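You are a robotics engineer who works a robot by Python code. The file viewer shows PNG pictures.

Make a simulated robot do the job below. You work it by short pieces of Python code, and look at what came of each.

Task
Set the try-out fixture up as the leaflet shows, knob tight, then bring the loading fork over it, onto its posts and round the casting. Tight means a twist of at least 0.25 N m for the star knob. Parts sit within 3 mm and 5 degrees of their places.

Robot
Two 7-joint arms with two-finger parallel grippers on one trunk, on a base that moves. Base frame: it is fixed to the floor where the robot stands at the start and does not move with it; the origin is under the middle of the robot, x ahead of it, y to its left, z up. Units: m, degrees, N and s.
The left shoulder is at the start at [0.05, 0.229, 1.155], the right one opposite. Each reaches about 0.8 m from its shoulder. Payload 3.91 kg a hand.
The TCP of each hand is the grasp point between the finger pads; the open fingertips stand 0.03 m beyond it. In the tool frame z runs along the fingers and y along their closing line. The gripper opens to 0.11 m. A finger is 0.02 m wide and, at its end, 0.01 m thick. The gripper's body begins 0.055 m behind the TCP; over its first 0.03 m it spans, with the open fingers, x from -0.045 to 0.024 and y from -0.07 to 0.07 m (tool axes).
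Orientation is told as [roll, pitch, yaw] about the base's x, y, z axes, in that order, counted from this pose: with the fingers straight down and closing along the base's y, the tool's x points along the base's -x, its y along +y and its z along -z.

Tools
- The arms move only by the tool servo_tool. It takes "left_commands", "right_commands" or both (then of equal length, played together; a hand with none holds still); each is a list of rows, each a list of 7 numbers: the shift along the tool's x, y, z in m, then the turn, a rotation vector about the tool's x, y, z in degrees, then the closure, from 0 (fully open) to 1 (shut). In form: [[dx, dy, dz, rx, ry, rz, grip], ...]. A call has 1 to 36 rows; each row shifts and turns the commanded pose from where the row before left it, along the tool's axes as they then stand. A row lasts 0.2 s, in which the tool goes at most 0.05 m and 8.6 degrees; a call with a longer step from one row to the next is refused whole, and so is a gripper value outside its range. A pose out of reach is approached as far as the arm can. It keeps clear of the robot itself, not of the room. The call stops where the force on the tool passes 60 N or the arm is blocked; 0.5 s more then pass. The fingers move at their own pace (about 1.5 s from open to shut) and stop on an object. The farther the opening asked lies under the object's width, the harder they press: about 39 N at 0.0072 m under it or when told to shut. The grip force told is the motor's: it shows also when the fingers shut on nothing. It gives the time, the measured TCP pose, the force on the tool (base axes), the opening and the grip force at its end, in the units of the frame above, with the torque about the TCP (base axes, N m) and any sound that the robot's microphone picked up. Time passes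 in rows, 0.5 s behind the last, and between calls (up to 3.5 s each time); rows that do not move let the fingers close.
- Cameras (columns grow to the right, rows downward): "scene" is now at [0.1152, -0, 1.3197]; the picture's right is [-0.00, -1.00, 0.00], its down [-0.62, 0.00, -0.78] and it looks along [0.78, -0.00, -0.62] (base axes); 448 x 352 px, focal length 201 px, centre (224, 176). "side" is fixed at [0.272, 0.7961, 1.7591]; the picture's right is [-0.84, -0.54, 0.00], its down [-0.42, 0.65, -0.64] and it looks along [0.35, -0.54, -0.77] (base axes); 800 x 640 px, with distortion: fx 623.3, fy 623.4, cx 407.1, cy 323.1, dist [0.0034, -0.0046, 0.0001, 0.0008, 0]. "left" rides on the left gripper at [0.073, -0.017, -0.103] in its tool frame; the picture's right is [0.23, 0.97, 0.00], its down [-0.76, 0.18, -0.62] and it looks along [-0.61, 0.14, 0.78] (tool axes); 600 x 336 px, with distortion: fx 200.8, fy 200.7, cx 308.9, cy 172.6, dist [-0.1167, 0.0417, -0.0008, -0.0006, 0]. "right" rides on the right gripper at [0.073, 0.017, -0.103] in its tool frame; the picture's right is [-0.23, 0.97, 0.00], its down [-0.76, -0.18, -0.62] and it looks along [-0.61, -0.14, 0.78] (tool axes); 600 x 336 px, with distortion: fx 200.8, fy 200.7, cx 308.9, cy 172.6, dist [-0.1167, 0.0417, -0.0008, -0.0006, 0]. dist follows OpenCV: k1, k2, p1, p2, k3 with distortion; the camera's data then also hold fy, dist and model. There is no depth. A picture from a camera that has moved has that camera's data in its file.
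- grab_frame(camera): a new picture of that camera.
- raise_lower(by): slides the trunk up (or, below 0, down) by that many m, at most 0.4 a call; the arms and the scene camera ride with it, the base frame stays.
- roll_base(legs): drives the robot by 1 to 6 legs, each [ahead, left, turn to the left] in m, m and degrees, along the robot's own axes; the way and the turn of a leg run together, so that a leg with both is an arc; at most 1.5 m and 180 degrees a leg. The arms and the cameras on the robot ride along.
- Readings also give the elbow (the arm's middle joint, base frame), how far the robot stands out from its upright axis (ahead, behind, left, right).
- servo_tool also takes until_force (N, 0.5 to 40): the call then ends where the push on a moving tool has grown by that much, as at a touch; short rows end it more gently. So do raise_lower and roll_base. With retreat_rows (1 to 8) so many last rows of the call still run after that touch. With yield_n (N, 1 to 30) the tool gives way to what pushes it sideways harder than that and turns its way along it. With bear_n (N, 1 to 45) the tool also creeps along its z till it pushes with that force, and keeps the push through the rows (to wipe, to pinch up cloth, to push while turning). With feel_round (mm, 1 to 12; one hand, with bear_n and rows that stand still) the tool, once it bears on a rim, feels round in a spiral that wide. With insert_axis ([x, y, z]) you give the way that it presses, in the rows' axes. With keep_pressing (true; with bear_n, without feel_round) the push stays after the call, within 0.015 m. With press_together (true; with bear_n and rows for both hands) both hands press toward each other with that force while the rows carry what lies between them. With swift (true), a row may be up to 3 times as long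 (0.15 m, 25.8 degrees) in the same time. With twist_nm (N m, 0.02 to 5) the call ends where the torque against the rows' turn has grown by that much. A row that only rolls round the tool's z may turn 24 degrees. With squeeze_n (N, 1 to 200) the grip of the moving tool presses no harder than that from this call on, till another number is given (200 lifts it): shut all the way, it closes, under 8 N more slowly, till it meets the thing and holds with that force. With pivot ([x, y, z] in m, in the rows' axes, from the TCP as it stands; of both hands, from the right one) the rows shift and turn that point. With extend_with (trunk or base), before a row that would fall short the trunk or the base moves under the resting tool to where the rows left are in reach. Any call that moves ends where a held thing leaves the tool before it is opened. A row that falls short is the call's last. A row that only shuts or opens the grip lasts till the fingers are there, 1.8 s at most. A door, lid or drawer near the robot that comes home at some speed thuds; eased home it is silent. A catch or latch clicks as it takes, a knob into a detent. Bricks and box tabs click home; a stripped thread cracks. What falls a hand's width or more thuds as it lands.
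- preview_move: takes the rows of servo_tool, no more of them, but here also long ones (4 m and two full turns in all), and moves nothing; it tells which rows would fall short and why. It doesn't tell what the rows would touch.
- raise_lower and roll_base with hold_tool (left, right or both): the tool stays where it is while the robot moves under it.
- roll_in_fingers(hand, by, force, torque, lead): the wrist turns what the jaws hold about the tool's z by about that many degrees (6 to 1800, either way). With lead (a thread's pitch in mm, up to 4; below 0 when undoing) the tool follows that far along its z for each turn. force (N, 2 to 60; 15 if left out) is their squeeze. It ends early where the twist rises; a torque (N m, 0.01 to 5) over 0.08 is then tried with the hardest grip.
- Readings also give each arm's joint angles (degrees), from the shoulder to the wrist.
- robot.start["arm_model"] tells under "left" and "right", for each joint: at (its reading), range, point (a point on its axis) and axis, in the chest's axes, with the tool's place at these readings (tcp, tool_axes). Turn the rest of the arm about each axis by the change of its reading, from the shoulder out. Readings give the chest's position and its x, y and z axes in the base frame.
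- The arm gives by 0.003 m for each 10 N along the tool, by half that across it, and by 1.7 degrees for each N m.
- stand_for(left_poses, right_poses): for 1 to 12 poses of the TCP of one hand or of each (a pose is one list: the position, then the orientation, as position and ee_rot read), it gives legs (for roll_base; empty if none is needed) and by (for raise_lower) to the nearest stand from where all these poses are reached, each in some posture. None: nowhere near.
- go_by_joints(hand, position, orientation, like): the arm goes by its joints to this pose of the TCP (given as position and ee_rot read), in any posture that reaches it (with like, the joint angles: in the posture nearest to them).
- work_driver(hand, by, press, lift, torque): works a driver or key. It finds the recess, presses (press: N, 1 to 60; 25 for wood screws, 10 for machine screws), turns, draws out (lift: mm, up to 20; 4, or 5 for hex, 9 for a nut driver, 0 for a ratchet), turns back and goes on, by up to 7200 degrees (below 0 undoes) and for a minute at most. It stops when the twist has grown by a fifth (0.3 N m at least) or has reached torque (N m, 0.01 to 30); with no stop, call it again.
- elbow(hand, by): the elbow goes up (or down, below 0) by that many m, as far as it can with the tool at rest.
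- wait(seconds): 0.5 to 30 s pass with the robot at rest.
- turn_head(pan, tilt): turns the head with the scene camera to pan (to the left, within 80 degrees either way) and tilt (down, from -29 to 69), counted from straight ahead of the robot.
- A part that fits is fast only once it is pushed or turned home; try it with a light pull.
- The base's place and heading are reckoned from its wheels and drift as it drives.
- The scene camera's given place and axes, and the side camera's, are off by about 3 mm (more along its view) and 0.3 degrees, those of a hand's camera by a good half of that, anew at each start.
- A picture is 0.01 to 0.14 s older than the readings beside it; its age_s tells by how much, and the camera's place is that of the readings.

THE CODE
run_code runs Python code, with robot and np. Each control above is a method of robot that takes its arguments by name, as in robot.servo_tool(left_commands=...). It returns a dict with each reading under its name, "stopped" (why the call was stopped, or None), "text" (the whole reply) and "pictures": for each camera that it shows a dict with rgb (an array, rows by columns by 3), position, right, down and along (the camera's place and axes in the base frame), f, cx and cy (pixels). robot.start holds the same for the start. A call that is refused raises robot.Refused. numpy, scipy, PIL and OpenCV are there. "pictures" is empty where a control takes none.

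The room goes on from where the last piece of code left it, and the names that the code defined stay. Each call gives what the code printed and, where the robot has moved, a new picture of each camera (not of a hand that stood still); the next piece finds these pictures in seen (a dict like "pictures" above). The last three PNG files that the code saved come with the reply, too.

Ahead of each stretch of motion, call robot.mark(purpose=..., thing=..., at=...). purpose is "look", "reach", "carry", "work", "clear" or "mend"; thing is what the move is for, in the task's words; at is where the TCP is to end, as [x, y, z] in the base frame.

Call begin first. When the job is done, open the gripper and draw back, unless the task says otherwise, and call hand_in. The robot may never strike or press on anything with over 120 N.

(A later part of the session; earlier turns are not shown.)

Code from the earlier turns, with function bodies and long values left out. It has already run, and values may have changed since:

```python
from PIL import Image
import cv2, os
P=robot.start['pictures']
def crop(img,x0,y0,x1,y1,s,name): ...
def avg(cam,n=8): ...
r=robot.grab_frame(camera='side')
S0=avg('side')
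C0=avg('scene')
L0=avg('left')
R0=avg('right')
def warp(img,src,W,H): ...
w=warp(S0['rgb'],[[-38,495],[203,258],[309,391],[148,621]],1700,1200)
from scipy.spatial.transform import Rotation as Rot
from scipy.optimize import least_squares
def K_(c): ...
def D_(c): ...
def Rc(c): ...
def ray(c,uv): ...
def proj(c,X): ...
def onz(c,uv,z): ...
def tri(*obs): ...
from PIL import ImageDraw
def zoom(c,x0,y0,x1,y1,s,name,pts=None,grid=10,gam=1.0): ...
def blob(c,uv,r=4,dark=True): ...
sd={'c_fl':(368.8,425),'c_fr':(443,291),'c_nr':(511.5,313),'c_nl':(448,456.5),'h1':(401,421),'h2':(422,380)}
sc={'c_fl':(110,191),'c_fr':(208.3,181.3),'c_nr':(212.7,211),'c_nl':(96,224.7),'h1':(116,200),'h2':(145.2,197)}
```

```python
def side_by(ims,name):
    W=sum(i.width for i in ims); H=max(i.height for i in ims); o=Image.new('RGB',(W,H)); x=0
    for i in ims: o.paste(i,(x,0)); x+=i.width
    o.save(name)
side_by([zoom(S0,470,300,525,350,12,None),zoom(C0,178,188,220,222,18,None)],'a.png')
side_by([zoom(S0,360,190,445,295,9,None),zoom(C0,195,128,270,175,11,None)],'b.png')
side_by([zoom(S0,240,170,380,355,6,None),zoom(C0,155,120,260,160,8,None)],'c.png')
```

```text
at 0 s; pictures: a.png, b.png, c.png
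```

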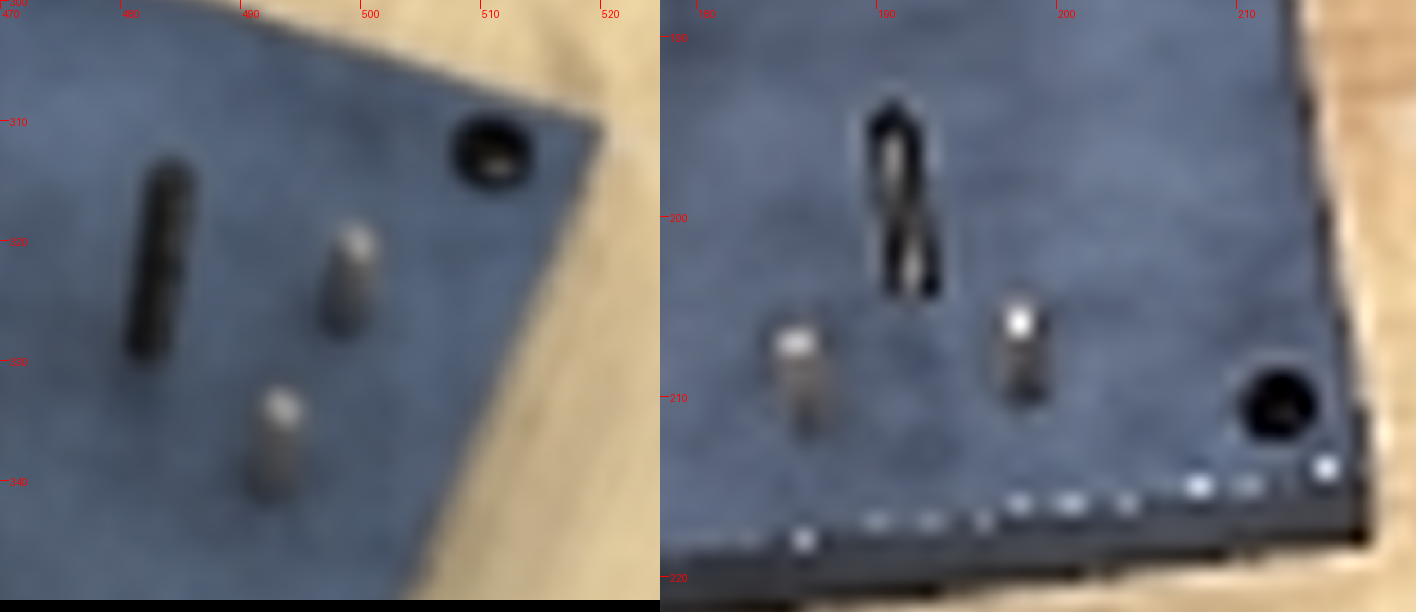

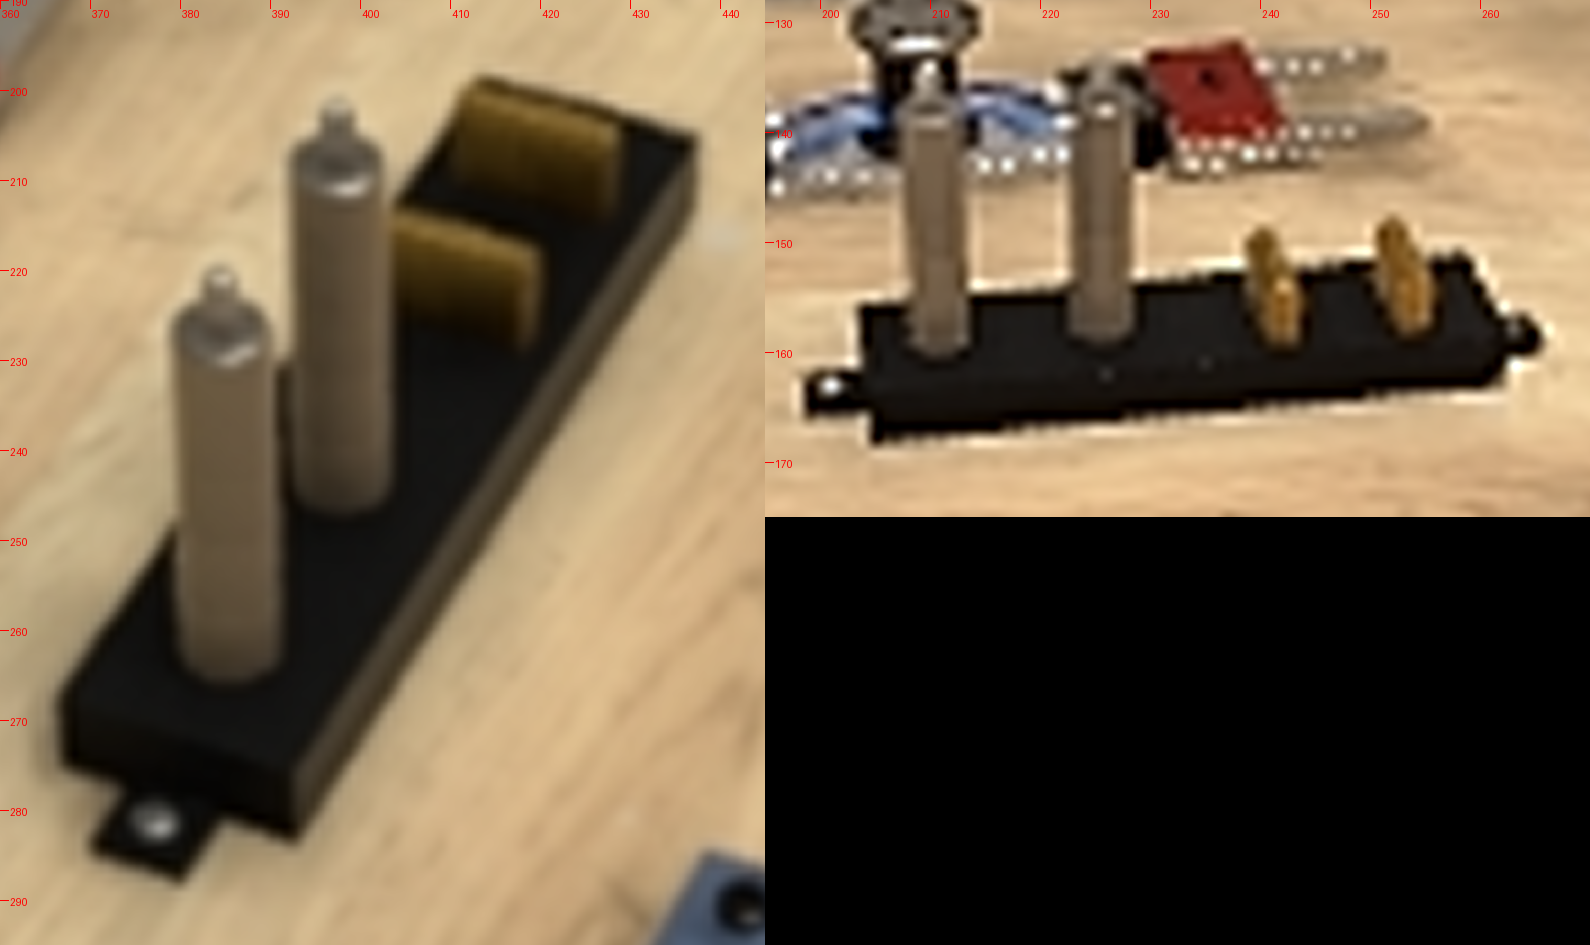

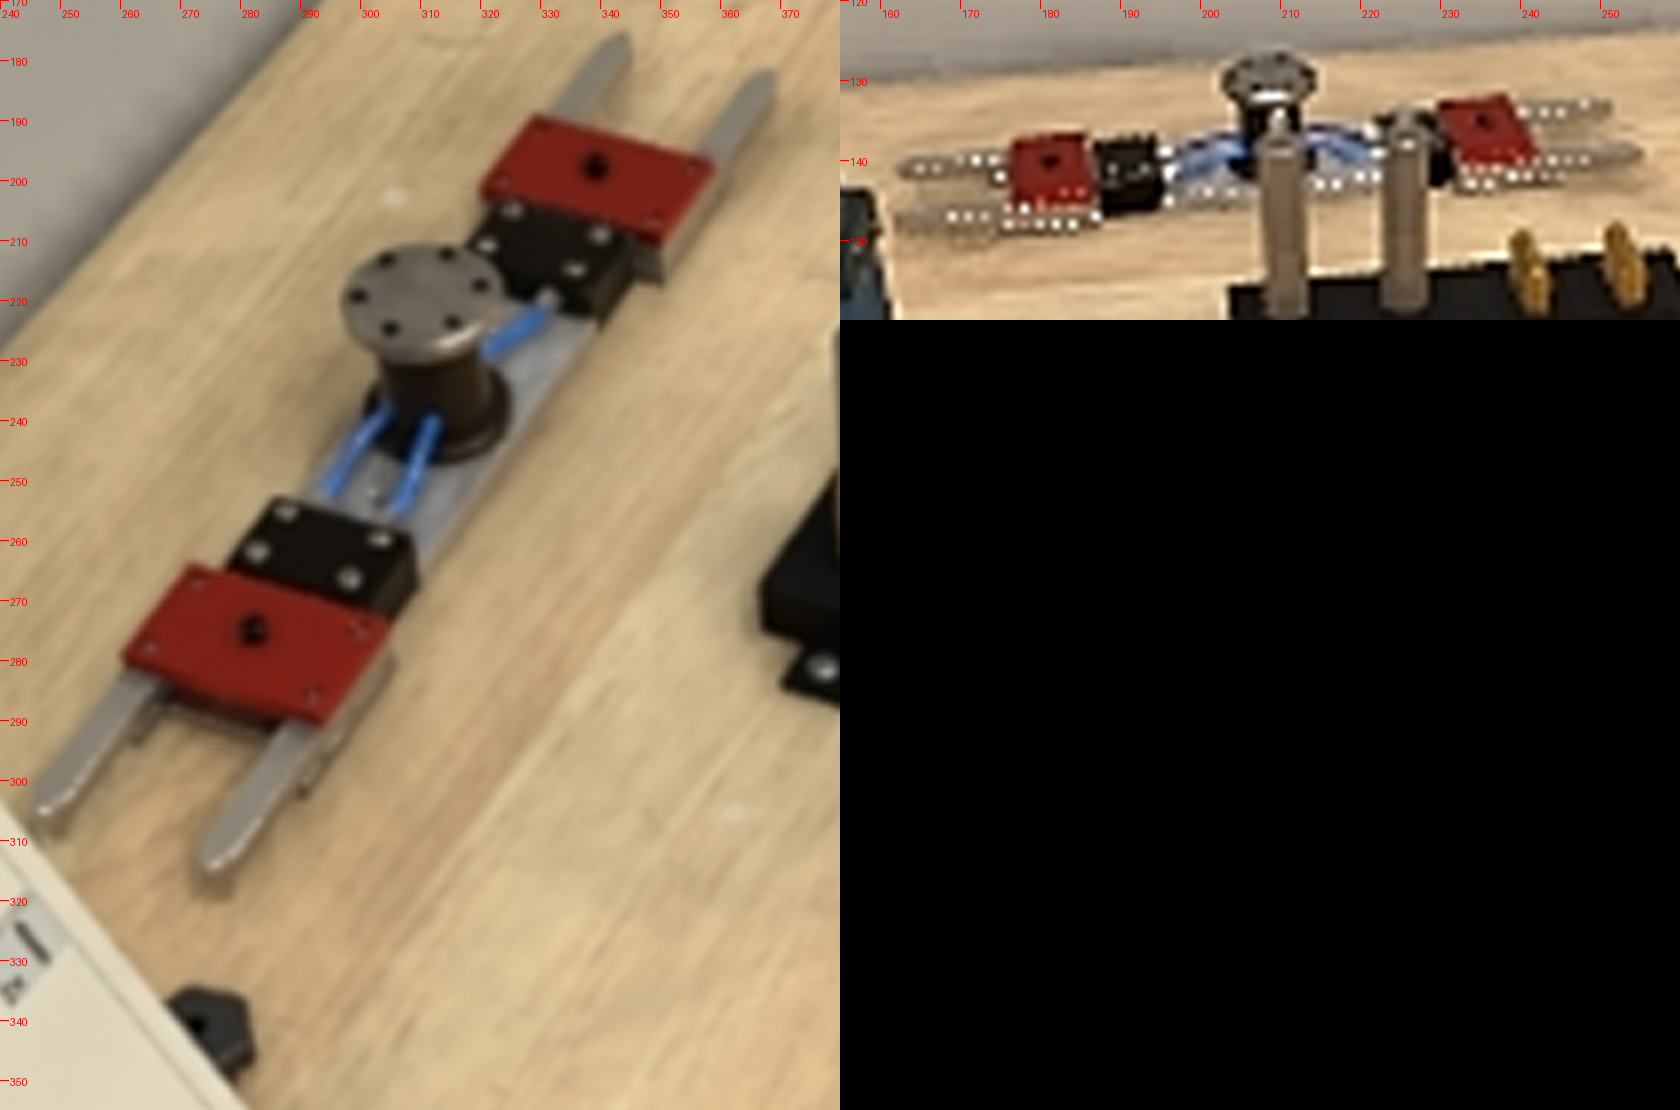

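```python
obs={
'stud_top':((484.1,315),(190.9,194.5)),
'stud_bot':((482.1,328.6),(192.0,203.7)),
'pinR_top':((499.6,320.3),(197.9,205.6)),
'pinR_bot':((498.4,326.6),(198.3,209.6)),
'pinL_top':((493.5,334),(185.5,206.9)),
'pinL_bot':((492.3,340),(186.2,211.0)),
'post1_tip':((384.3,220.8),(209.8,134.2)),
'post1_sh':((384.5,226.7),(210,137.6)),
'post1_bot':((385.4,261.5),(210.8,158.8)),
'post2_tip':((397.4,202.3),(225.6,133.4)),
'post2_sh':((397.4,208),(225.7,136.7)),
'post2_bot':((398,243.2),(225.5,157.8)),
'pad1_nt':((419.3,218),(242.2,153.6)),
'pad2_nt':((428,204.5),(254,152.8)),
'pad2_ft':((411.5,200.3),(251.8,148.4)),
'pad2_nb':((426.8,213.5),(253.6,157.8)),
'flange':((310.4,219.7),(208.6,129.6)),
'redL':((282.2,274.6),(181.3,140)),
'redR':((339.2,197.2),(235.4,135)),
'tipLf':((246.5,306),(162.5,141)),
'tipLn':((275,315),(161.7,147.5)),
'tipRf':((343.7,175.6),(251.5,133.2)),
'tipRn':((368,182),(255.2,139)),
'n_stud':((538.9,191.8),(317.2,185.2)),
'n_h_far':((532.7,183.4),(320.5,180.6)),
'n_h_near':((548.5,186.3),(327,187)),
'n_c1':((510.6,214.6),(285.3,182)),
'n_c2':((554.6,222.3),(300,201.2)),
'n_c2b':((552.3,231.7),(299.3,206.2)),
'n_c3':((558.8,200.8),(321.5,196.3)),
'n_c4':((516.5,193.3),(303.5,177.8)),
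'cast_top':((528,243),(253,185.8)),
'plate_nr_top':((520.2,310.3),(217,214)),
'rackscrew':((377.2,281.2),(201,163)),
}
G={}
for k,(a,b) in obs.items():
    X,e=tri((S0,a),(C0,b)); G[k]=X; print(k,X,e)
print('knob',onz(S0,(272.5,340.8),0.87))
for n,uv in [('leafR',(309,391)),('leafL',(148,621))]: print(n,onz(S0,uv,0.846))
print('table edge',onz(C0,(364,224),0.846),onz(C0,(100,258),0.846),onz(S0,(335,127),0.846),onz(S0,(450,635),0.846))
```

```text
stud_top [0.5533 0.0999 0.8971] [array([-0.3, -0.8]), array([-0.2,  0.4])]
stud_bot [0.5531 0.1003 0.858 ] [array([-0.2, -0.5]), array([-0.2,  0.3])]
pinR_top [0.5299 0.0781 0.8743] [array([-0.2, -0.4]), array([-0.1,  0.3])]
pinR_bot [0.5301 0.0784 0.8564] [array([-0.2, -0.5]), array([-0.2,  0.3])]
pinL_top [0.5239 0.1141 0.8754] [array([-0.2, -0.4]), array([-0.1,  0.2])]
pinL_bot [0.5241 0.1141 0.8573] [array([-0.1, -0.3]), array([-0.1,  0.2])]
post1_tip [0.8012 0.0532 0.9708] [array([-0.1, -0.8]), array([-0.2,  0.3])]
post1_sh [0.8013 0.0532 0.9564] [array([-0.1, -0.9]), array([-0.2,  0.4])]
post1_bot [0.8019 0.0536 0.8609] [array([-0. , -0.3]), array([-0.1,  0.1])]
post2_tip [ 0.8103 -0.0063  0.97  ] [array([-0. , -0.5]), array([-0.1,  0.2])]
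post2_sh [ 0.8107 -0.0066  0.9556] [array([-0. , -0.7]), array([-0.2,  0.3])]
post2_bot [ 0.8106 -0.0066  0.86  ] [array([-0. , -0.2]), array([-0.1,  0.1])]
pad1_nt [ 0.7998 -0.073   0.8866] [array([-0. , -0.5]), array([-0.1,  0.2])]
pad2_nt [ 0.8078 -0.1214  0.8856] [array([-0. , -0.4]), array([-0.1,  0.2])]
pad2_ft [ 0.8474 -0.1171  0.8825] [array([-0. , -0.4]), array([-0.1,  0.2])]
pad2_nb [ 0.8107 -0.1223  0.8591] [array([-0. , -0.6]), array([-0.2,  0.3])]
flange [0.9758 0.0712 0.9054] [array([-0.1, -0.8]), array([-0.2,  0.3])]
redL [0.9525 0.1986 0.8651] [array([-0.1, -0.5]), array([-0.1,  0.2])]
redR [ 1.0003 -0.0557  0.8663] [array([-0. , -0.4]), array([-0.1,  0.2])]
tipLf [0.9664 0.2923 0.8519] [array([-0.1, -0.7]), array([-0.1,  0.2])]
tipLn [0.9039 0.2808 0.8532] [array([-0.2, -0.7]), array([-0.1,  0.3])]
tipRf [ 1.0521 -0.1408  0.85  ] [array([-0. , -0.3]), array([-0.1,  0.1])]
tipRn [ 0.9899 -0.1519  0.8502] [array([-0. , -0.3]), array([-0.1,  0.1])]
n_stud [ 0.6337 -0.3192  0.8635] [array([ 0. , -0.7]), array([-0.3,  0.4])]
n_h_far [ 0.6589 -0.3402  0.8629] [array([ 0. , -0.7]), array([-0.3,  0.4])]
n_h_near [ 0.6234 -0.3484  0.8642] [array([ 0. , -0.8]), array([-0.3,  0.4])]
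n_c1 [ 0.6525 -0.2148  0.8623] [array([-0. , -0.6]), array([-0.2,  0.3])]
n_c2 [ 0.5594 -0.2392  0.8641] [array([0. , 0.2]), array([ 0.1, -0.1])]
n_c2b [ 0.5613 -0.2429  0.8364] [array([-0.1, -0.9]), array([-0.3,  0.5])]
n_c3 [ 0.5831 -0.3161  0.861 ] [array([-0. , -0.3]), array([-0.1,  0.2])]
n_c4 [ 0.6729 -0.2844  0.8649] [array([-0. , -0.4]), array([-0.2,  0.2])]
cast_top [ 0.559  -0.0851  0.9269] [array([-0.1, -0.7]), array([-0.2,  0.4])]
plate_nr_top [0.513  0.0206 0.8568] [array([-0.1, -0.2]), array([-0.1,  0.1])]
rackscrew [0.795  0.0946 0.844 ] [array([-0.1, -0.6]), array([-0.2,  0.3])]
knob [0.8544 0.3411 0.87  ]
leafR [0.7433 0.3798 0.846 ]
leafL [0.6944 0.7927 0.846 ]
table edge [ 0.4846 -0.4071  0.846 ] [0.3805 0.3095 0.846 ] [ 1.1947 -0.2955  0.846 ] [0.3392 0.5851 0.846 ]
at 0 s; pictures: none, as the robot has not moved
```

```python
def sf(**k):
    r=robot.stand_for(**k); print({a:b for a,b in r.items() if a not in('pictures',)})
sf(right_poses=[[0.976,0.071,0.885,0,0,10]])
sf(left_poses=[[0.976,0.071,0.885,0,0,10]])
sf(left_poses=[[0.976,0.071,0.885,0,-45,10]])
sf(left_poses=[[0.854,0.341,0.87,0,0,90]])
sf(right_poses=[[0.82,-0.1,0.9,0,0,10]])
sf(right_poses=[[0.63,-0.3,0.88,0,0,10],[0.58,0.1,0.95,0,0,-84]])
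zoom(C0,0,180,448,352,3.5,'a.png',grid=20,gam=0.7); zoom(S0,520,300,800,640,4,'b.png',grid=20,gam=0.6); zoom(L0,0,0,600,200,2.6,'c.png',grid=20,gam=0.7)
```

```text
{'stopped': None, 'text': 'legs: None\nby: None', 'legs': None, 'by': None}
{'stopped': None, 'text': 'legs: None\nby: None', 'legs': None, 'by': None}
{'stopped': None, 'text': 'legs: [[0.15, 0.0, 0.0], [0.0, 0.0, -60.0]]\nby: 0.0', 'legs': [[0.15, 0.0, 0.0], [0.0, 0.0, -60.0]], 'by': 0.0}
{'stopped': None, 'text': 'legs: [[0.15, 0.15, 0.0], [0.0, 0.0, -60.0]]\nby: -0.1', 'legs': [[0.15, 0.15, 0.0], [0.0, 0.0, -60.0]], 'by': -0.1}
{'stopped': None, 'text': 'legs: [[0.15, 0.0, 0.0], [0.0, 0.0, 60.0]]\nby: 0.0', 'legs': [[0.15, 0.0, 0.0], [0.0, 0.0, 60.0]], 'by': 0.0}
{'stopped': None, 'text': 'legs: [[0.15, 0.075, 0.0]]\nby: 0.0', 'legs': [[0.15, 0.075, 0.0]], 'by': 0.0}
at 0 s; pictures: scene, side, a.png, b.png, c.png
```

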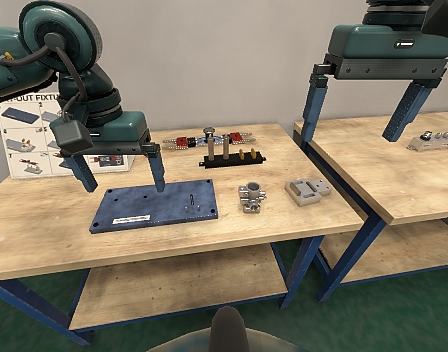

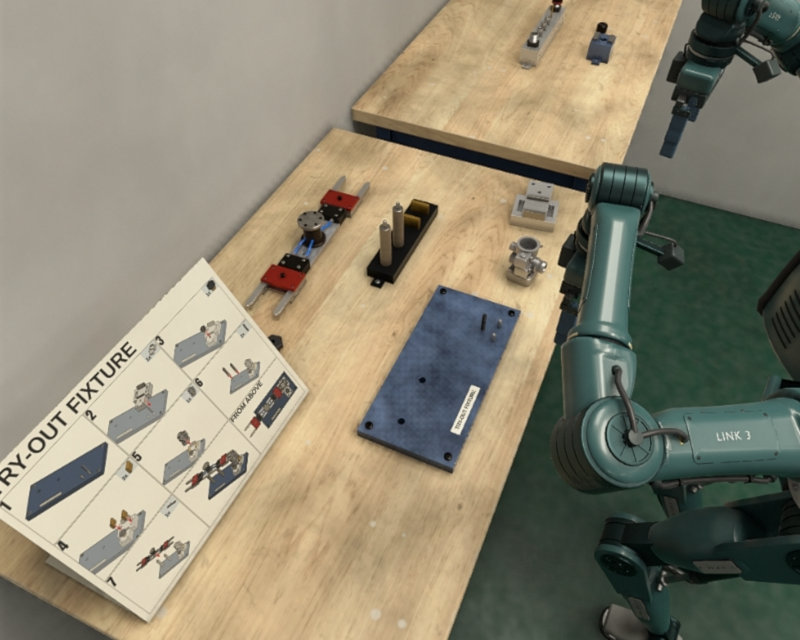

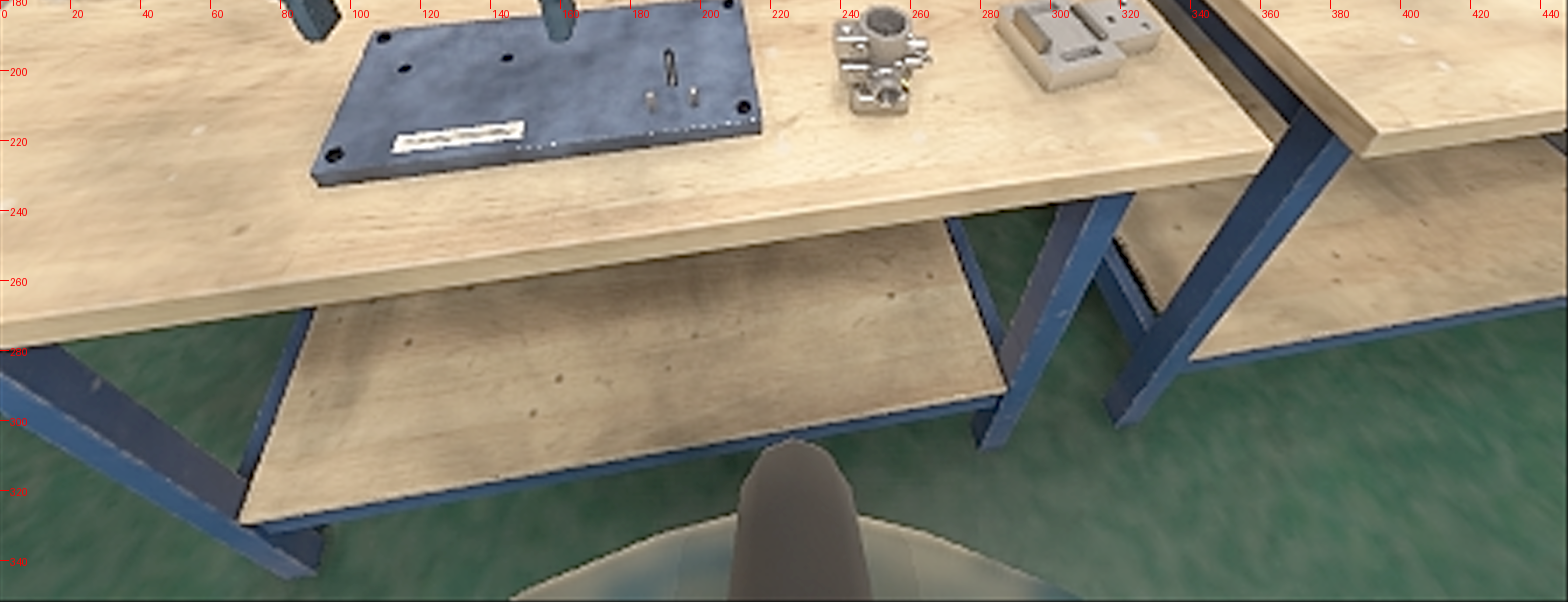

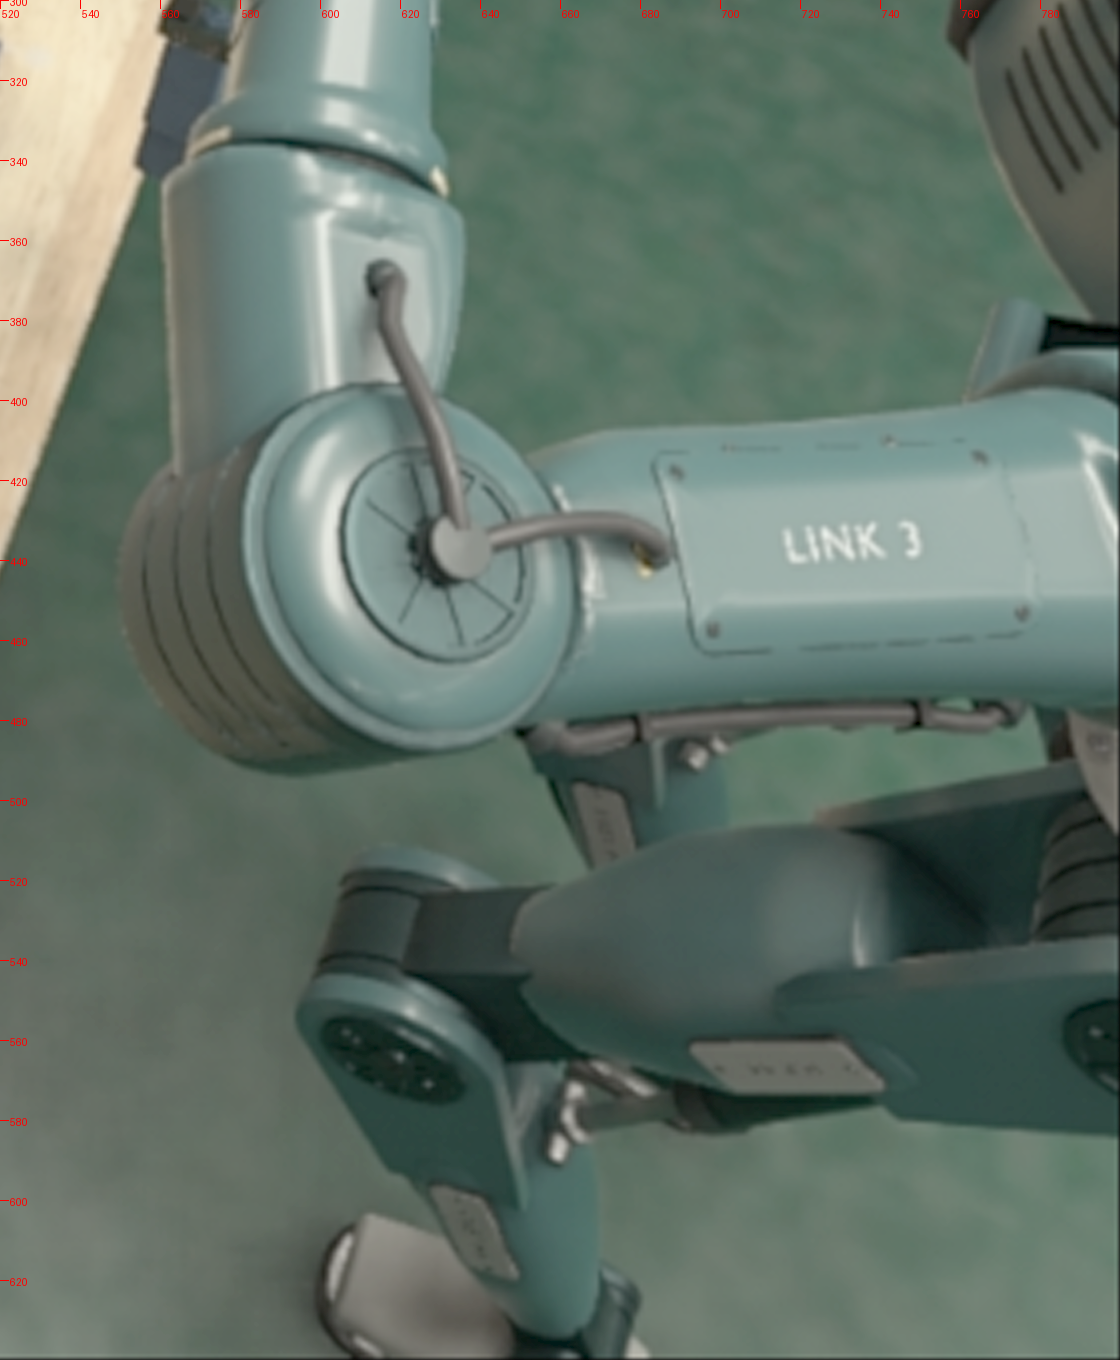

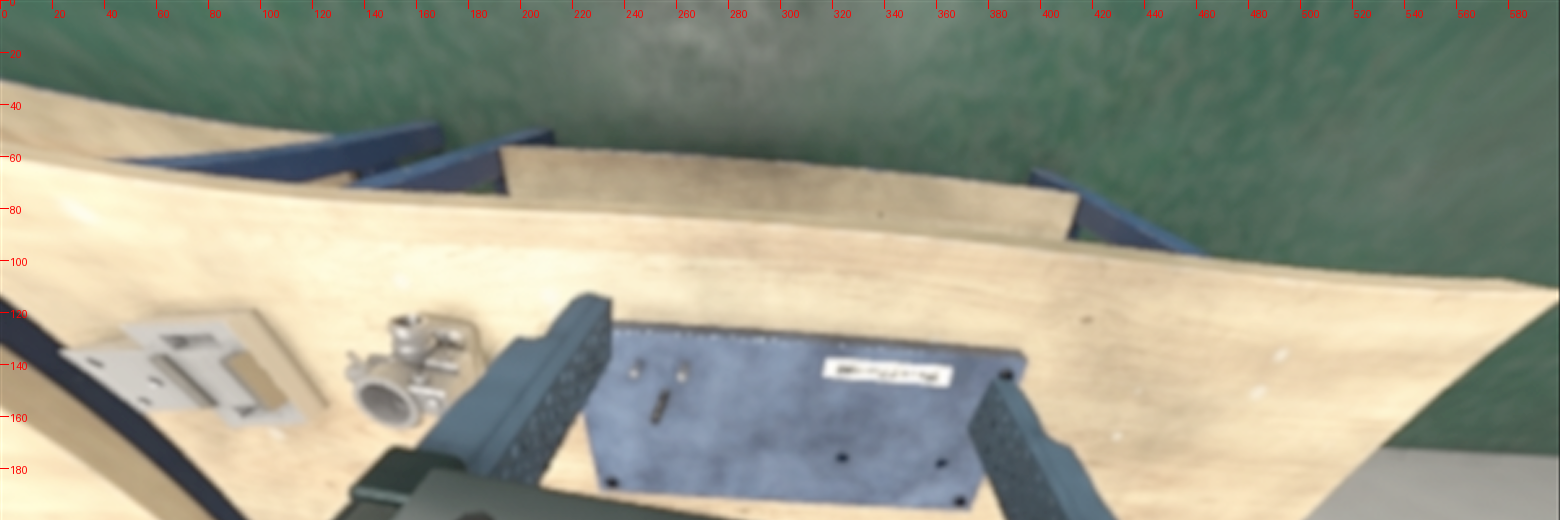

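```python
def ony(c,uv,y):
    o,d=ray(c,uv); return o+d*(y-o[1])/d[1]
for n,uv in [('kneeL face',(617,565)),('kneeL front',(597,550)),('kneeL mid',(603,530)),('toe',(600,620)),('hip',(800,560)),('chest',(760,320)),('chest2',(775,270)),('chest3',(790,380)),('pelv',(765,385))]:
    print(n,[ony(S0,uv,y) for y in (0.0,0.08,0.16)])
print('shelf',tri((C0,(68,329)),(L0,(415,74))),tri((C0,(287,292)),(L0,(192,56))))
print('feet',onz(C0,(85,344),0),onz(C0,(282,308),0))
print('chest in scene',[ (onz(C0,(226,306),z)) for z in (1.0,1.1,1.2)],[ (onz(C0,(226,325),z)) for z in (0.8,0.9,1.0,1.1,1.2)])
AM=robot.start['arm_model']
def fk(h,q):
    m=AM[h]; R=np.eye(3); t=np.zeros(3); pts=[]
    for i in range(7):
        a=np.array(m['axis'][i]); a/=np.linalg.norm(a); p=np.array(m['point'][i])
        pts.append(R@p+t)
        Ri=Rot.from_rotvec(a*np.radians(q[i]-m['at'][i])).as_matrix()
        t=t+R@(p-Ri@p); R=R@Ri
    return R@np.array(m['tcp'])+t, R@np.array(m['tool_axes']).T, pts
R00=np.diag([-1.,1,-1])
def rpy2R(e): return Rot.from_euler('xyz',e,degrees=True).as_matrix()@R00
def R2rpy(R): return Rot.from_matrix(R@R00.T).as_euler('xyz',degrees=True)
def ik(h,p,R,base=(0,0,0),cz=1.155,q0=None,n=1):
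    Rb=Rot.from_euler('z',base[2],degrees=True).as_matrix()
    pl=Rb.T@(np.array(p)-[base[0],base[1],cz]); Rl=Rb.T@R
    rg=np.array(AM[h]['range']); q0=np.array(AM[h]['at'] if q0 is None else q0,float)
    def f(q):
        a,b,_=fk(h,q); return np.r_[(a-pl)*100,Rot.from_matrix(b@Rl.T).as_rotvec()*30,(q-q0)*2e-4]
    best=None
    for i in range(n):
        s=q0 if i==0 else np.random.uniform(rg[:,0]+5,rg[:,1]-5)
        r=least_squares(f,np.clip(s,rg[:,0]+3.1,rg[:,1]-3.1),bounds=(rg[:,0]+3,rg[:,1]-3))
        if best is None or r.cost<best.cost: best=r
    return best.x.round(1),round(float(np.linalg.norm(best.fun[:3])*10),1),round(float(np.degrees(np.linalg.norm(best.fun[3:6])/30)),1)
for q4 in (2,10,20,30,45):
    q=list(AM['left']['at']); q[3]=q4; print(q4,np.linalg.norm(fk('left',q)[2][5]-[0.05,0.229,0]))
```

```text
kneeL face [array([ 0.1052, -0.    ,  0.0331]), array([0.1219, 0.08  , 0.2065]), array([0.1387, 0.16  , 0.38  ])]
kneeL front [array([0.1674, 0.    , 0.0526]), array([0.1779, 0.08  , 0.2241]), array([0.1884, 0.16  , 0.3956])]
kneeL mid [array([0.1813, 0.    , 0.1755]), array([0.1904, 0.08  , 0.3346]), array([0.1995, 0.16  , 0.4937])]
toe [array([ 0.0476,  0.    , -0.3917]), array([ 0.0702,  0.08  , -0.1755]), array([0.0927, 0.16  , 0.0406])]
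hip [array([-0.1574,  0.    ,  0.486 ]), array([-0.1143,  0.08  ,  0.614 ]), array([-0.0711,  0.16  ,  0.7419])]
chest [array([0.1519, 0.    , 1.0391]), array([0.164 , 0.08  , 1.1114]), array([0.1761, 0.16  , 1.1838])]
chest2 [array([0.1719, 0.    , 1.135 ]), array([0.182 , 0.08  , 1.1977]), array([0.192 , 0.16  , 1.2604])]
chest3 [array([0.0677, 0.    , 0.9465]), array([0.0882, 0.08  , 1.0282]), array([0.1088, 0.16  , 1.1098])]
pelv [array([0.0915, 0.    , 0.9135]), array([0.1096, 0.08  , 0.9985]), array([0.1278, 0.16  , 1.0835])]
shelf (array([0.3789, 0.6599, 0.279 ]), [array([ 0.6, -0.2]), array([ 0.5, -0.1])]) (array([ 0.53  , -0.3086,  0.2664]), [array([ 0.2, -0.4]), array([ 0.3, -0.3])])
feet [0.3853 0.714  0.    ] [ 0.547  -0.3352  0.    ]
chest in scene [array([ 0.2224, -0.0029,  1.    ]), array([ 0.1888, -0.002 ,  1.1   ]), array([ 0.1553, -0.0011,  1.2   ])] [array([ 0.2532, -0.0044,  0.8   ]), array([ 0.2267, -0.0036,  0.9   ]), array([ 0.2001, -0.0027,  1.    ]), array([ 0.1736, -0.0019,  1.1   ]), array([ 0.147, -0.001,  1.2  ])]
2 0.6106338413970522
10 0.6111955901639388
20 0.6077125906920358
30 0.5996057985537846
45 0.5789205986252872
at 0 s; pictures: none, as the robot has not moved
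```

```python
def sf(**k):
    r=robot.stand_for(**k); print(k,r['legs'],r['by'])
for x in (0.66,0.72,0.76,0.8,0.85,0.9):
    sf(left_poses=[[x,0.229,0.95,0,0,0]],right_poses=[[x,-0.229,0.95,0,0,0]])
for y in (0.9,1.1,1.3):
    sf(left_poses=[[0.1,y,0.95,0,0,90]])
sf(left_poses=[[0.0,0.229,0.95,0,0,0]],right_poses=[[0.0,-0.229,0.95,0,0,0]])
r=robot.preview_move(left_commands=[[-0.6,-0.1,0.22,0,0,0,0]]); print(r['text'])
r=robot.preview_move(left_commands=[[-0.476,0.17,0.24,0,0,0,0]]); print(r['text'])
```

```text
{'left_poses': [[0.66, 0.229, 0.95, 0, 0, 0]], 'right_poses': [[0.66, -0.229, 0.95, 0, 0, 0]]} [[0.15, 0.0, 0.0]] 0.0
{'left_poses': [[0.72, 0.229, 0.95, 0, 0, 0]], 'right_poses': [[0.72, -0.229, 0.95, 0, 0, 0]]} [[0.15, 0.0, 0.0]] 0.0
{'left_poses': [[0.76, 0.229, 0.95, 0, 0, 0]], 'right_poses': [[0.76, -0.229, 0.95, 0, 0, 0]]} [[0.15, 0.0, 0.0]] 0.0
{'left_poses': [[0.8, 0.229, 0.95, 0, 0, 0]], 'right_poses': [[0.8, -0.229, 0.95, 0, 0, 0]]} None None
{'left_poses': [[0.85, 0.229, 0.95, 0, 0, 0]], 'right_poses': [[0.85, -0.229, 0.95, 0, 0, 0]]} None None
{'left_poses': [[0.9, 0.229, 0.95, 0, 0, 0]], 'right_poses': [[0.9, -0.229, 0.95, 0, 0, 0]]} None None
{'left_poses': [[0.1, 0.9, 0.95, 0, 0, 90]]} [[0.0, 0.225, 0.0]] 0.0
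{'left_poses': [[0.1, 1.1, 0.95, 0, 0, 90]]} [[0.0, 0.45, 0.0]] 0.0
{'left_poses': [[0.1, 1.3, 0.95, 0, 0, 90]]} [[0.0, 0.6, 0.0]] 0.0
{'left_poses': [[0.0, 0.229, 0.95, 0, 0, 0]], 'right_poses': [[0.0, -0.229, 0.95, 0, 0, 0]]} [[0.15, 0.0, 0.0]] 0.1
left hand would fall short: row 1 (row 1: the arm is stretched; short by 0.355 m and 0.0 degrees; no clear posture reaches the last pose from here; it does with the base 0.45 m ahead and 0.0 to the left; with extend_with the robot looks for a place from which the rows are in reach)
left hand would fall short: row 1 (row 1: joint 7 at its end (1 is at the shoulder); short by 0.235 m and 0.0 degrees; no clear posture reaches the last pose from here; it does with the base 0.3 m ahead and 0.0 to the left; with extend_with the robot looks for a place from which the rows are in reach)
at 0 s; pictures: scene, side
```

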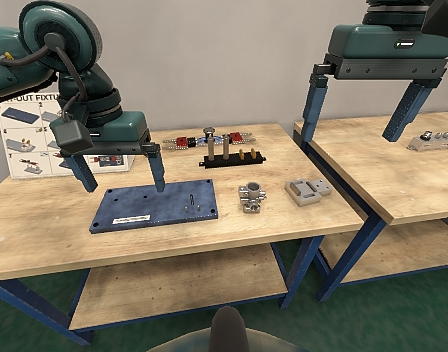

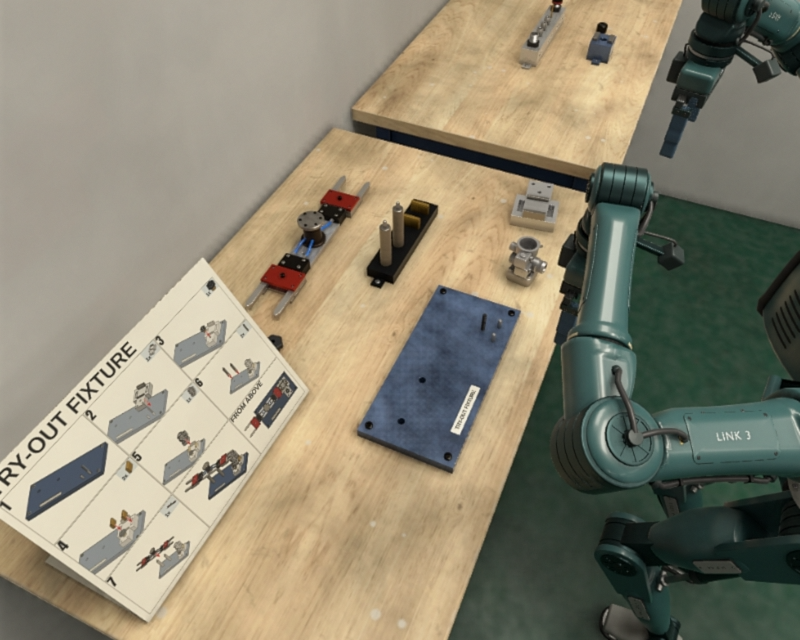

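```python
def Rz(a): return Rot.from_euler('z',a,degrees=True).as_matrix()
def probe(bx,by,hd):
    L=[];Rr=[]
    for sgn,lst in ((1,L),(-1,Rr)):
        for a in (0,70*sgn):
            p=np.array([0.05,0.229*sgn,0])+Rz(a)@[0.575,0,0]; p=Rz(hd)@p+[bx,by,0.97]
            lst.append(list(map(float,p))+[0,0,float((hd+a+90*sgn+180)%360-180)])
    r=robot.stand_for(left_poses=L,right_poses=Rr)
    print((bx,by,hd),'v=%.3f'%(0.988*bx+0.1547*by),r['legs'],r['by'])
for hd in (0,-30,30):
    for bx,by in ((0.15,0.15),(0.15,0.225),(0.15,0.3),(0.225,-0.15),(0.225,-0.225),(0.225,-0.075)):
        probe(bx,by,hd)
TH=8.9
def vu(X): return Rz(-TH)@np.array(X)
print(tri((S0,(309,391)),(C0,(129.3,170.5))),tri((S0,(148,621)),(C0,(12,179.5))))
side_by([zoom(C0,0,80,150,190,6,None),zoom(R0,490,120,600,280,5,None)],'a.png')
```

```text
(0.15, 0.15, 0) v=0.171 [[0.15, 0.15, 0.0]] 0.0
(0.15, 0.225, 0) v=0.183 None None
(0.15, 0.3, 0) v=0.195 None None
(0.225, -0.15, 0) v=0.199 None None
(0.225, -0.225, 0) v=0.187 None None
(0.225, -0.075, 0) v=0.211 None None
(0.15, 0.15, -30) v=0.171 [[0.15, 0.15, 0.0], [0.0, 0.0, -30.0]] 0.0
(0.15, 0.225, -30) v=0.183 None None
(0.15, 0.3, -30) v=0.195 None None
(0.225, -0.15, -30) v=0.199 None None
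(0.225, -0.225, -30) v=0.187 None None
(0.225, -0.075, -30) v=0.211 None None
(0.15, 0.15, 30) v=0.171 [[0.15, 0.15, 0.0], [0.0, 0.0, 30.0]] 0.0
(0.15, 0.225, 30) v=0.183 None None
(0.15, 0.3, 30) v=0.195 None None
(0.225, -0.15, 30) v=0.199 None None
(0.225, -0.225, 30) v=0.187 None None
(0.225, -0.075, 30) v=0.211 None None
(array([0.7492, 0.3749, 0.839 ]), [array([-0.4, -1.3]), array([-0.3,  0.5])]) (array([0.6968, 0.7929, 0.8397]), [array([0.1, 0.3]), array([ 0.1, -0.1])])
at 0 s; pictures: scene, side, a.png
```

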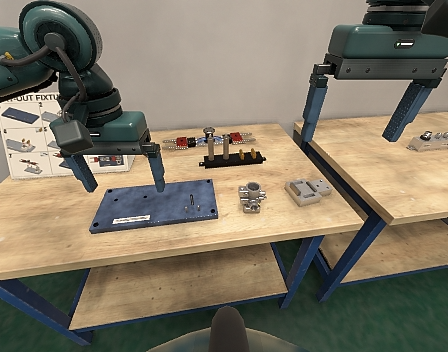

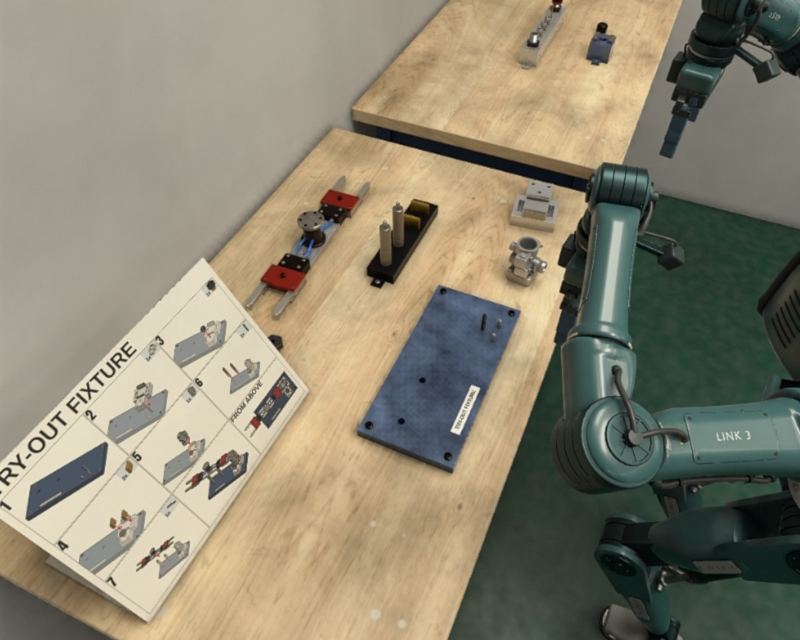

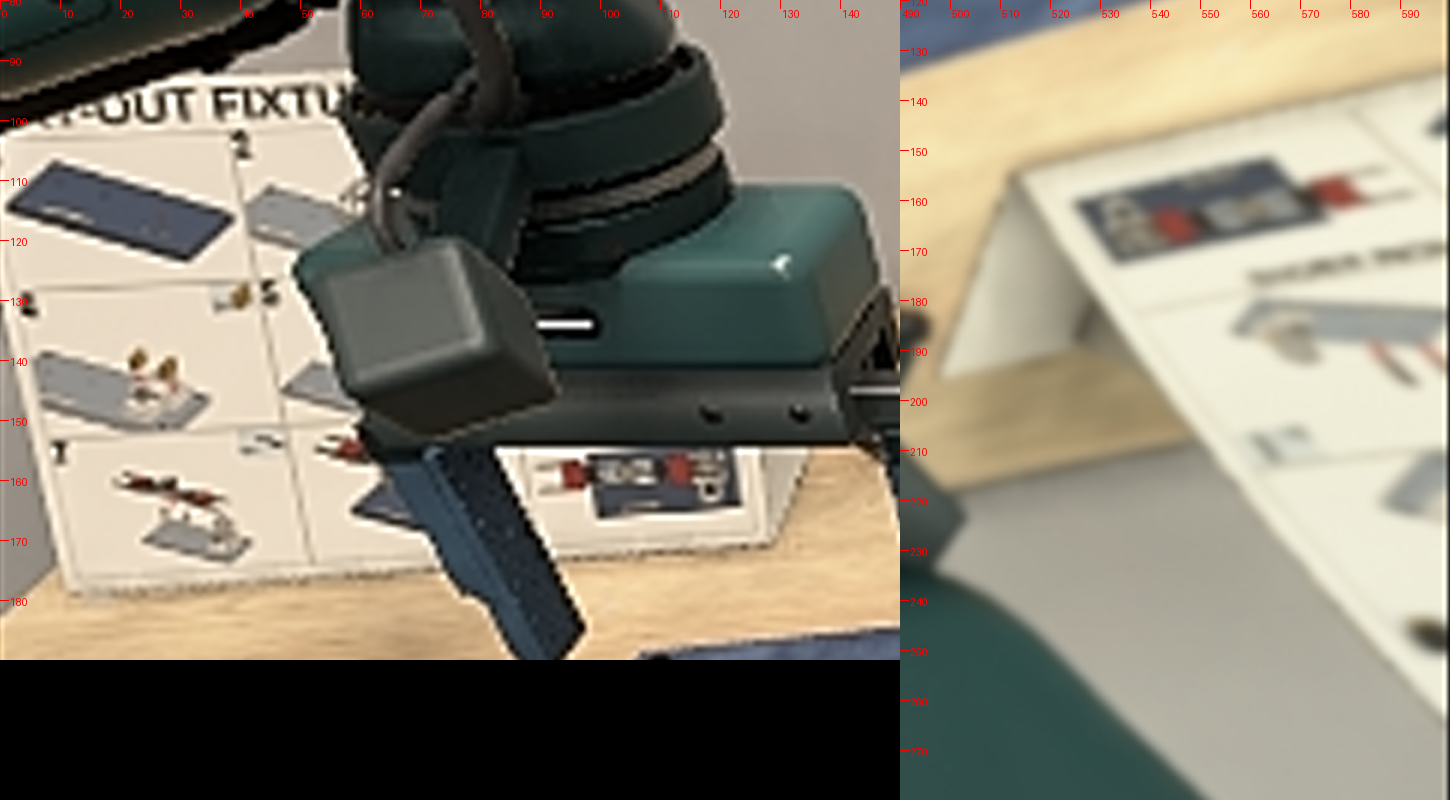

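```python
BR=np.array([0.7492,0.3749,0.840]);BL=np.array([0.6968,0.7929,0.840]); e=(BL-BR)/np.linalg.norm(BL-BR)
o,d=ray(S0,(203,258)); t=((BR-o)@e)/(d@e); TR=o+t*d; print('TR',TR,np.linalg.norm(TR-BR),vu(TR),vu(BR),vu(BL))
print('rear foot',vu(onz(R0,(498.5,195),0.84)))
for z in (0.855,0.86,0.865,0.87): print(z,vu(onz(S0,(272.5,340.8),z)))
def W(v,u,z): return Rz(TH)@np.array([v,u,z])
def RT(yaw,tilt=0,tdir=None):
    # yaw relative to table; tilt: fingers lean away toward direction tdir (default = yaw)
    tdir=yaw if tdir is None else tdir
    ax=Rz(TH+tdir)@[0,-1,0]
    return Rot.from_rotvec(ax*np.radians(tilt)).as_matrix()@Rz(TH+yaw)@R00
def test(v,u,hd,cz,items):
    b=W(v,u,0); base=(b[0],b[1],TH+hd); print('--- stand',v,u,hd,cz)
    for n,h,p,R in items:
        q,ep,er=ik(h,W(*p),R,base,cz,n=3)
        el=Rz(-TH)@(Rz(base[2])@fk(h,q)[2][3]+[b[0],b[1],cz])
        print(n,h,q,ep,er,'elbow',el.round(2))
items=[('nest','right',(0.575,-0.375,0.875),RT(-86)),('nestP','right',(0.6,0.013,0.94),RT(180)),
('knob','left',(0.9,0.205,0.88),RT(90)),('knobP','left',(0.562,0.013,0.93),RT(0)),
('pad','left',(0.8,-0.246,0.9),RT(0,10)),('padP','left',(0.62,-0.02,0.92),RT(0,10)),
('cast','right',(0.539,-0.17,0.93),RT(0)),('castP','right',(0.62,0.013,0.98),RT(0)),
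('post','left',(0.8,-0.13,0.95),RT(0)),('postP','left',(0.62,0.255,0.96),RT(0)),
('fork','left',(0.975,-0.081,0.89),RT(0,35)),('forkP','left',(0.62,0.21,1.02),RT(0,35))]
test(0.175,-0.07,-30,1.155,items)
```

```text
TR [0.8968 0.3934 1.0991] 0.29873727316214294 [0.9469 0.2499 1.0991] [0.7982 0.2545 0.84  ] [0.8111 0.6756 0.84  ]
rear foot [0.9811 0.2518 0.84  ]
0.855 [0.9054 0.1957 0.855 ]
0.86 [0.9026 0.1988 0.86  ]
0.865 [0.8997 0.2018 0.865 ]
0.87 [0.8969 0.2048 0.87  ]
--- stand 0.175 -0.07 -30 1.155
nest right [ 82.4  20.3 -95.4  82.  -96.   81.1 -61.5] 0.0 0.0 elbow [ 0.31 -0.52  1.11]
nestP right [ 84.5 -20.  -90.   74.8 -96.   82.9  64.8] 62.9 7.5 elbow [ 0.41 -0.33  1.13]
knob left [ 80.2  60.7 -92.4  42.9 -85.2  79.1 -78.2] 0.0 0.0 elbow [0.61 0.25 1.13]
knobP left [ 85.1  76.  -93.5 139.5 -97.1  85.6 -86.2] 0.0 0.0 elbow [0.56 0.31 1.15]
pad left [  85.7   17.7  -96.1   54.2  -98.3   77.8 -111.7] 0.0 0.0 elbow [0.63 0.02 1.13]
padP left [  83.4   68.   -93.4  131.6 -108.2   85.3  -85. ] 0.0 0.0 elbow [0.59 0.28 1.14]
cast right [  88.9   -1.   -95.2   91.7  -91.2   84.8 -117.3] 0.0 0.0 elbow [ 0.38 -0.43  1.15]
castP right [  92.5  -20.   -90.    72.4  -88.    81.5 -117.5] 70.3 8.4 elbow [ 0.41 -0.33  1.17]
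post left [  89.    37.9  -91.1   70.1  -90.2   88.1 -117.8] 0.0 0.0 elbow [0.64 0.13 1.15]
postP left [  94.3  118.   -93.6  123.3  -91.6   91.2 -144.7] 0.0 0.0 elbow [0.36 0.41 1.14]
fork left [  83.    33.7 -100.5   47.4 -114.3   52.6 -122.9] 0.0 0.0 elbow [0.64 0.1  1.12]
forkP left [  63.4  133.6  -70.1  141.  -102.7   51.3 -130.2] 24.3 2.8 elbow [0.3  0.4  1.25]
at 0 s; pictures: none, as the robot has not moved
```

```python
import time
S0=avg('side',40)
TL=BL+(TR-BR)
def leafimg(c,x0,x1,y0,y1,ppm,img=None):
    # x from left edge (mm), y from top (mm)
    xs=np.arange(x0,x1,1/ppm); ys=np.arange(y0,y1,1/ppm); X,Y=np.meshgrid(xs,ys)
    ex=(TR-TL)/420; ey=(BL-TL)/297
    Pw=TL+X[...,None]*ex+Y[...,None]*ey
    uv=proj(c,Pw.reshape(-1,3)).reshape(X.shape+(2,)).astype(np.float32)
    return cv2.remap(c['f32'] if img is None else img,uv[...,0],uv[...,1],cv2.INTER_LANCZOS4)
def deconv(img,sig,it=30):
    img=img.astype(np.float32)+1; e=img.copy()
    for i in range(it):
        e*=cv2.GaussianBlur(img/cv2.GaussianBlur(e,(0,0),sig),(0,0),sig)
    return e-1
def u8(a): return np.clip(a,0,255).astype(np.uint8)
dv=deconv(S0['f32'],0.8,25)
Image.fromarray(u8(leafimg(S0,140,420,130,297,6,dv))).save('a.png')
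```

```text
at 0 s; pictures: a.png
```

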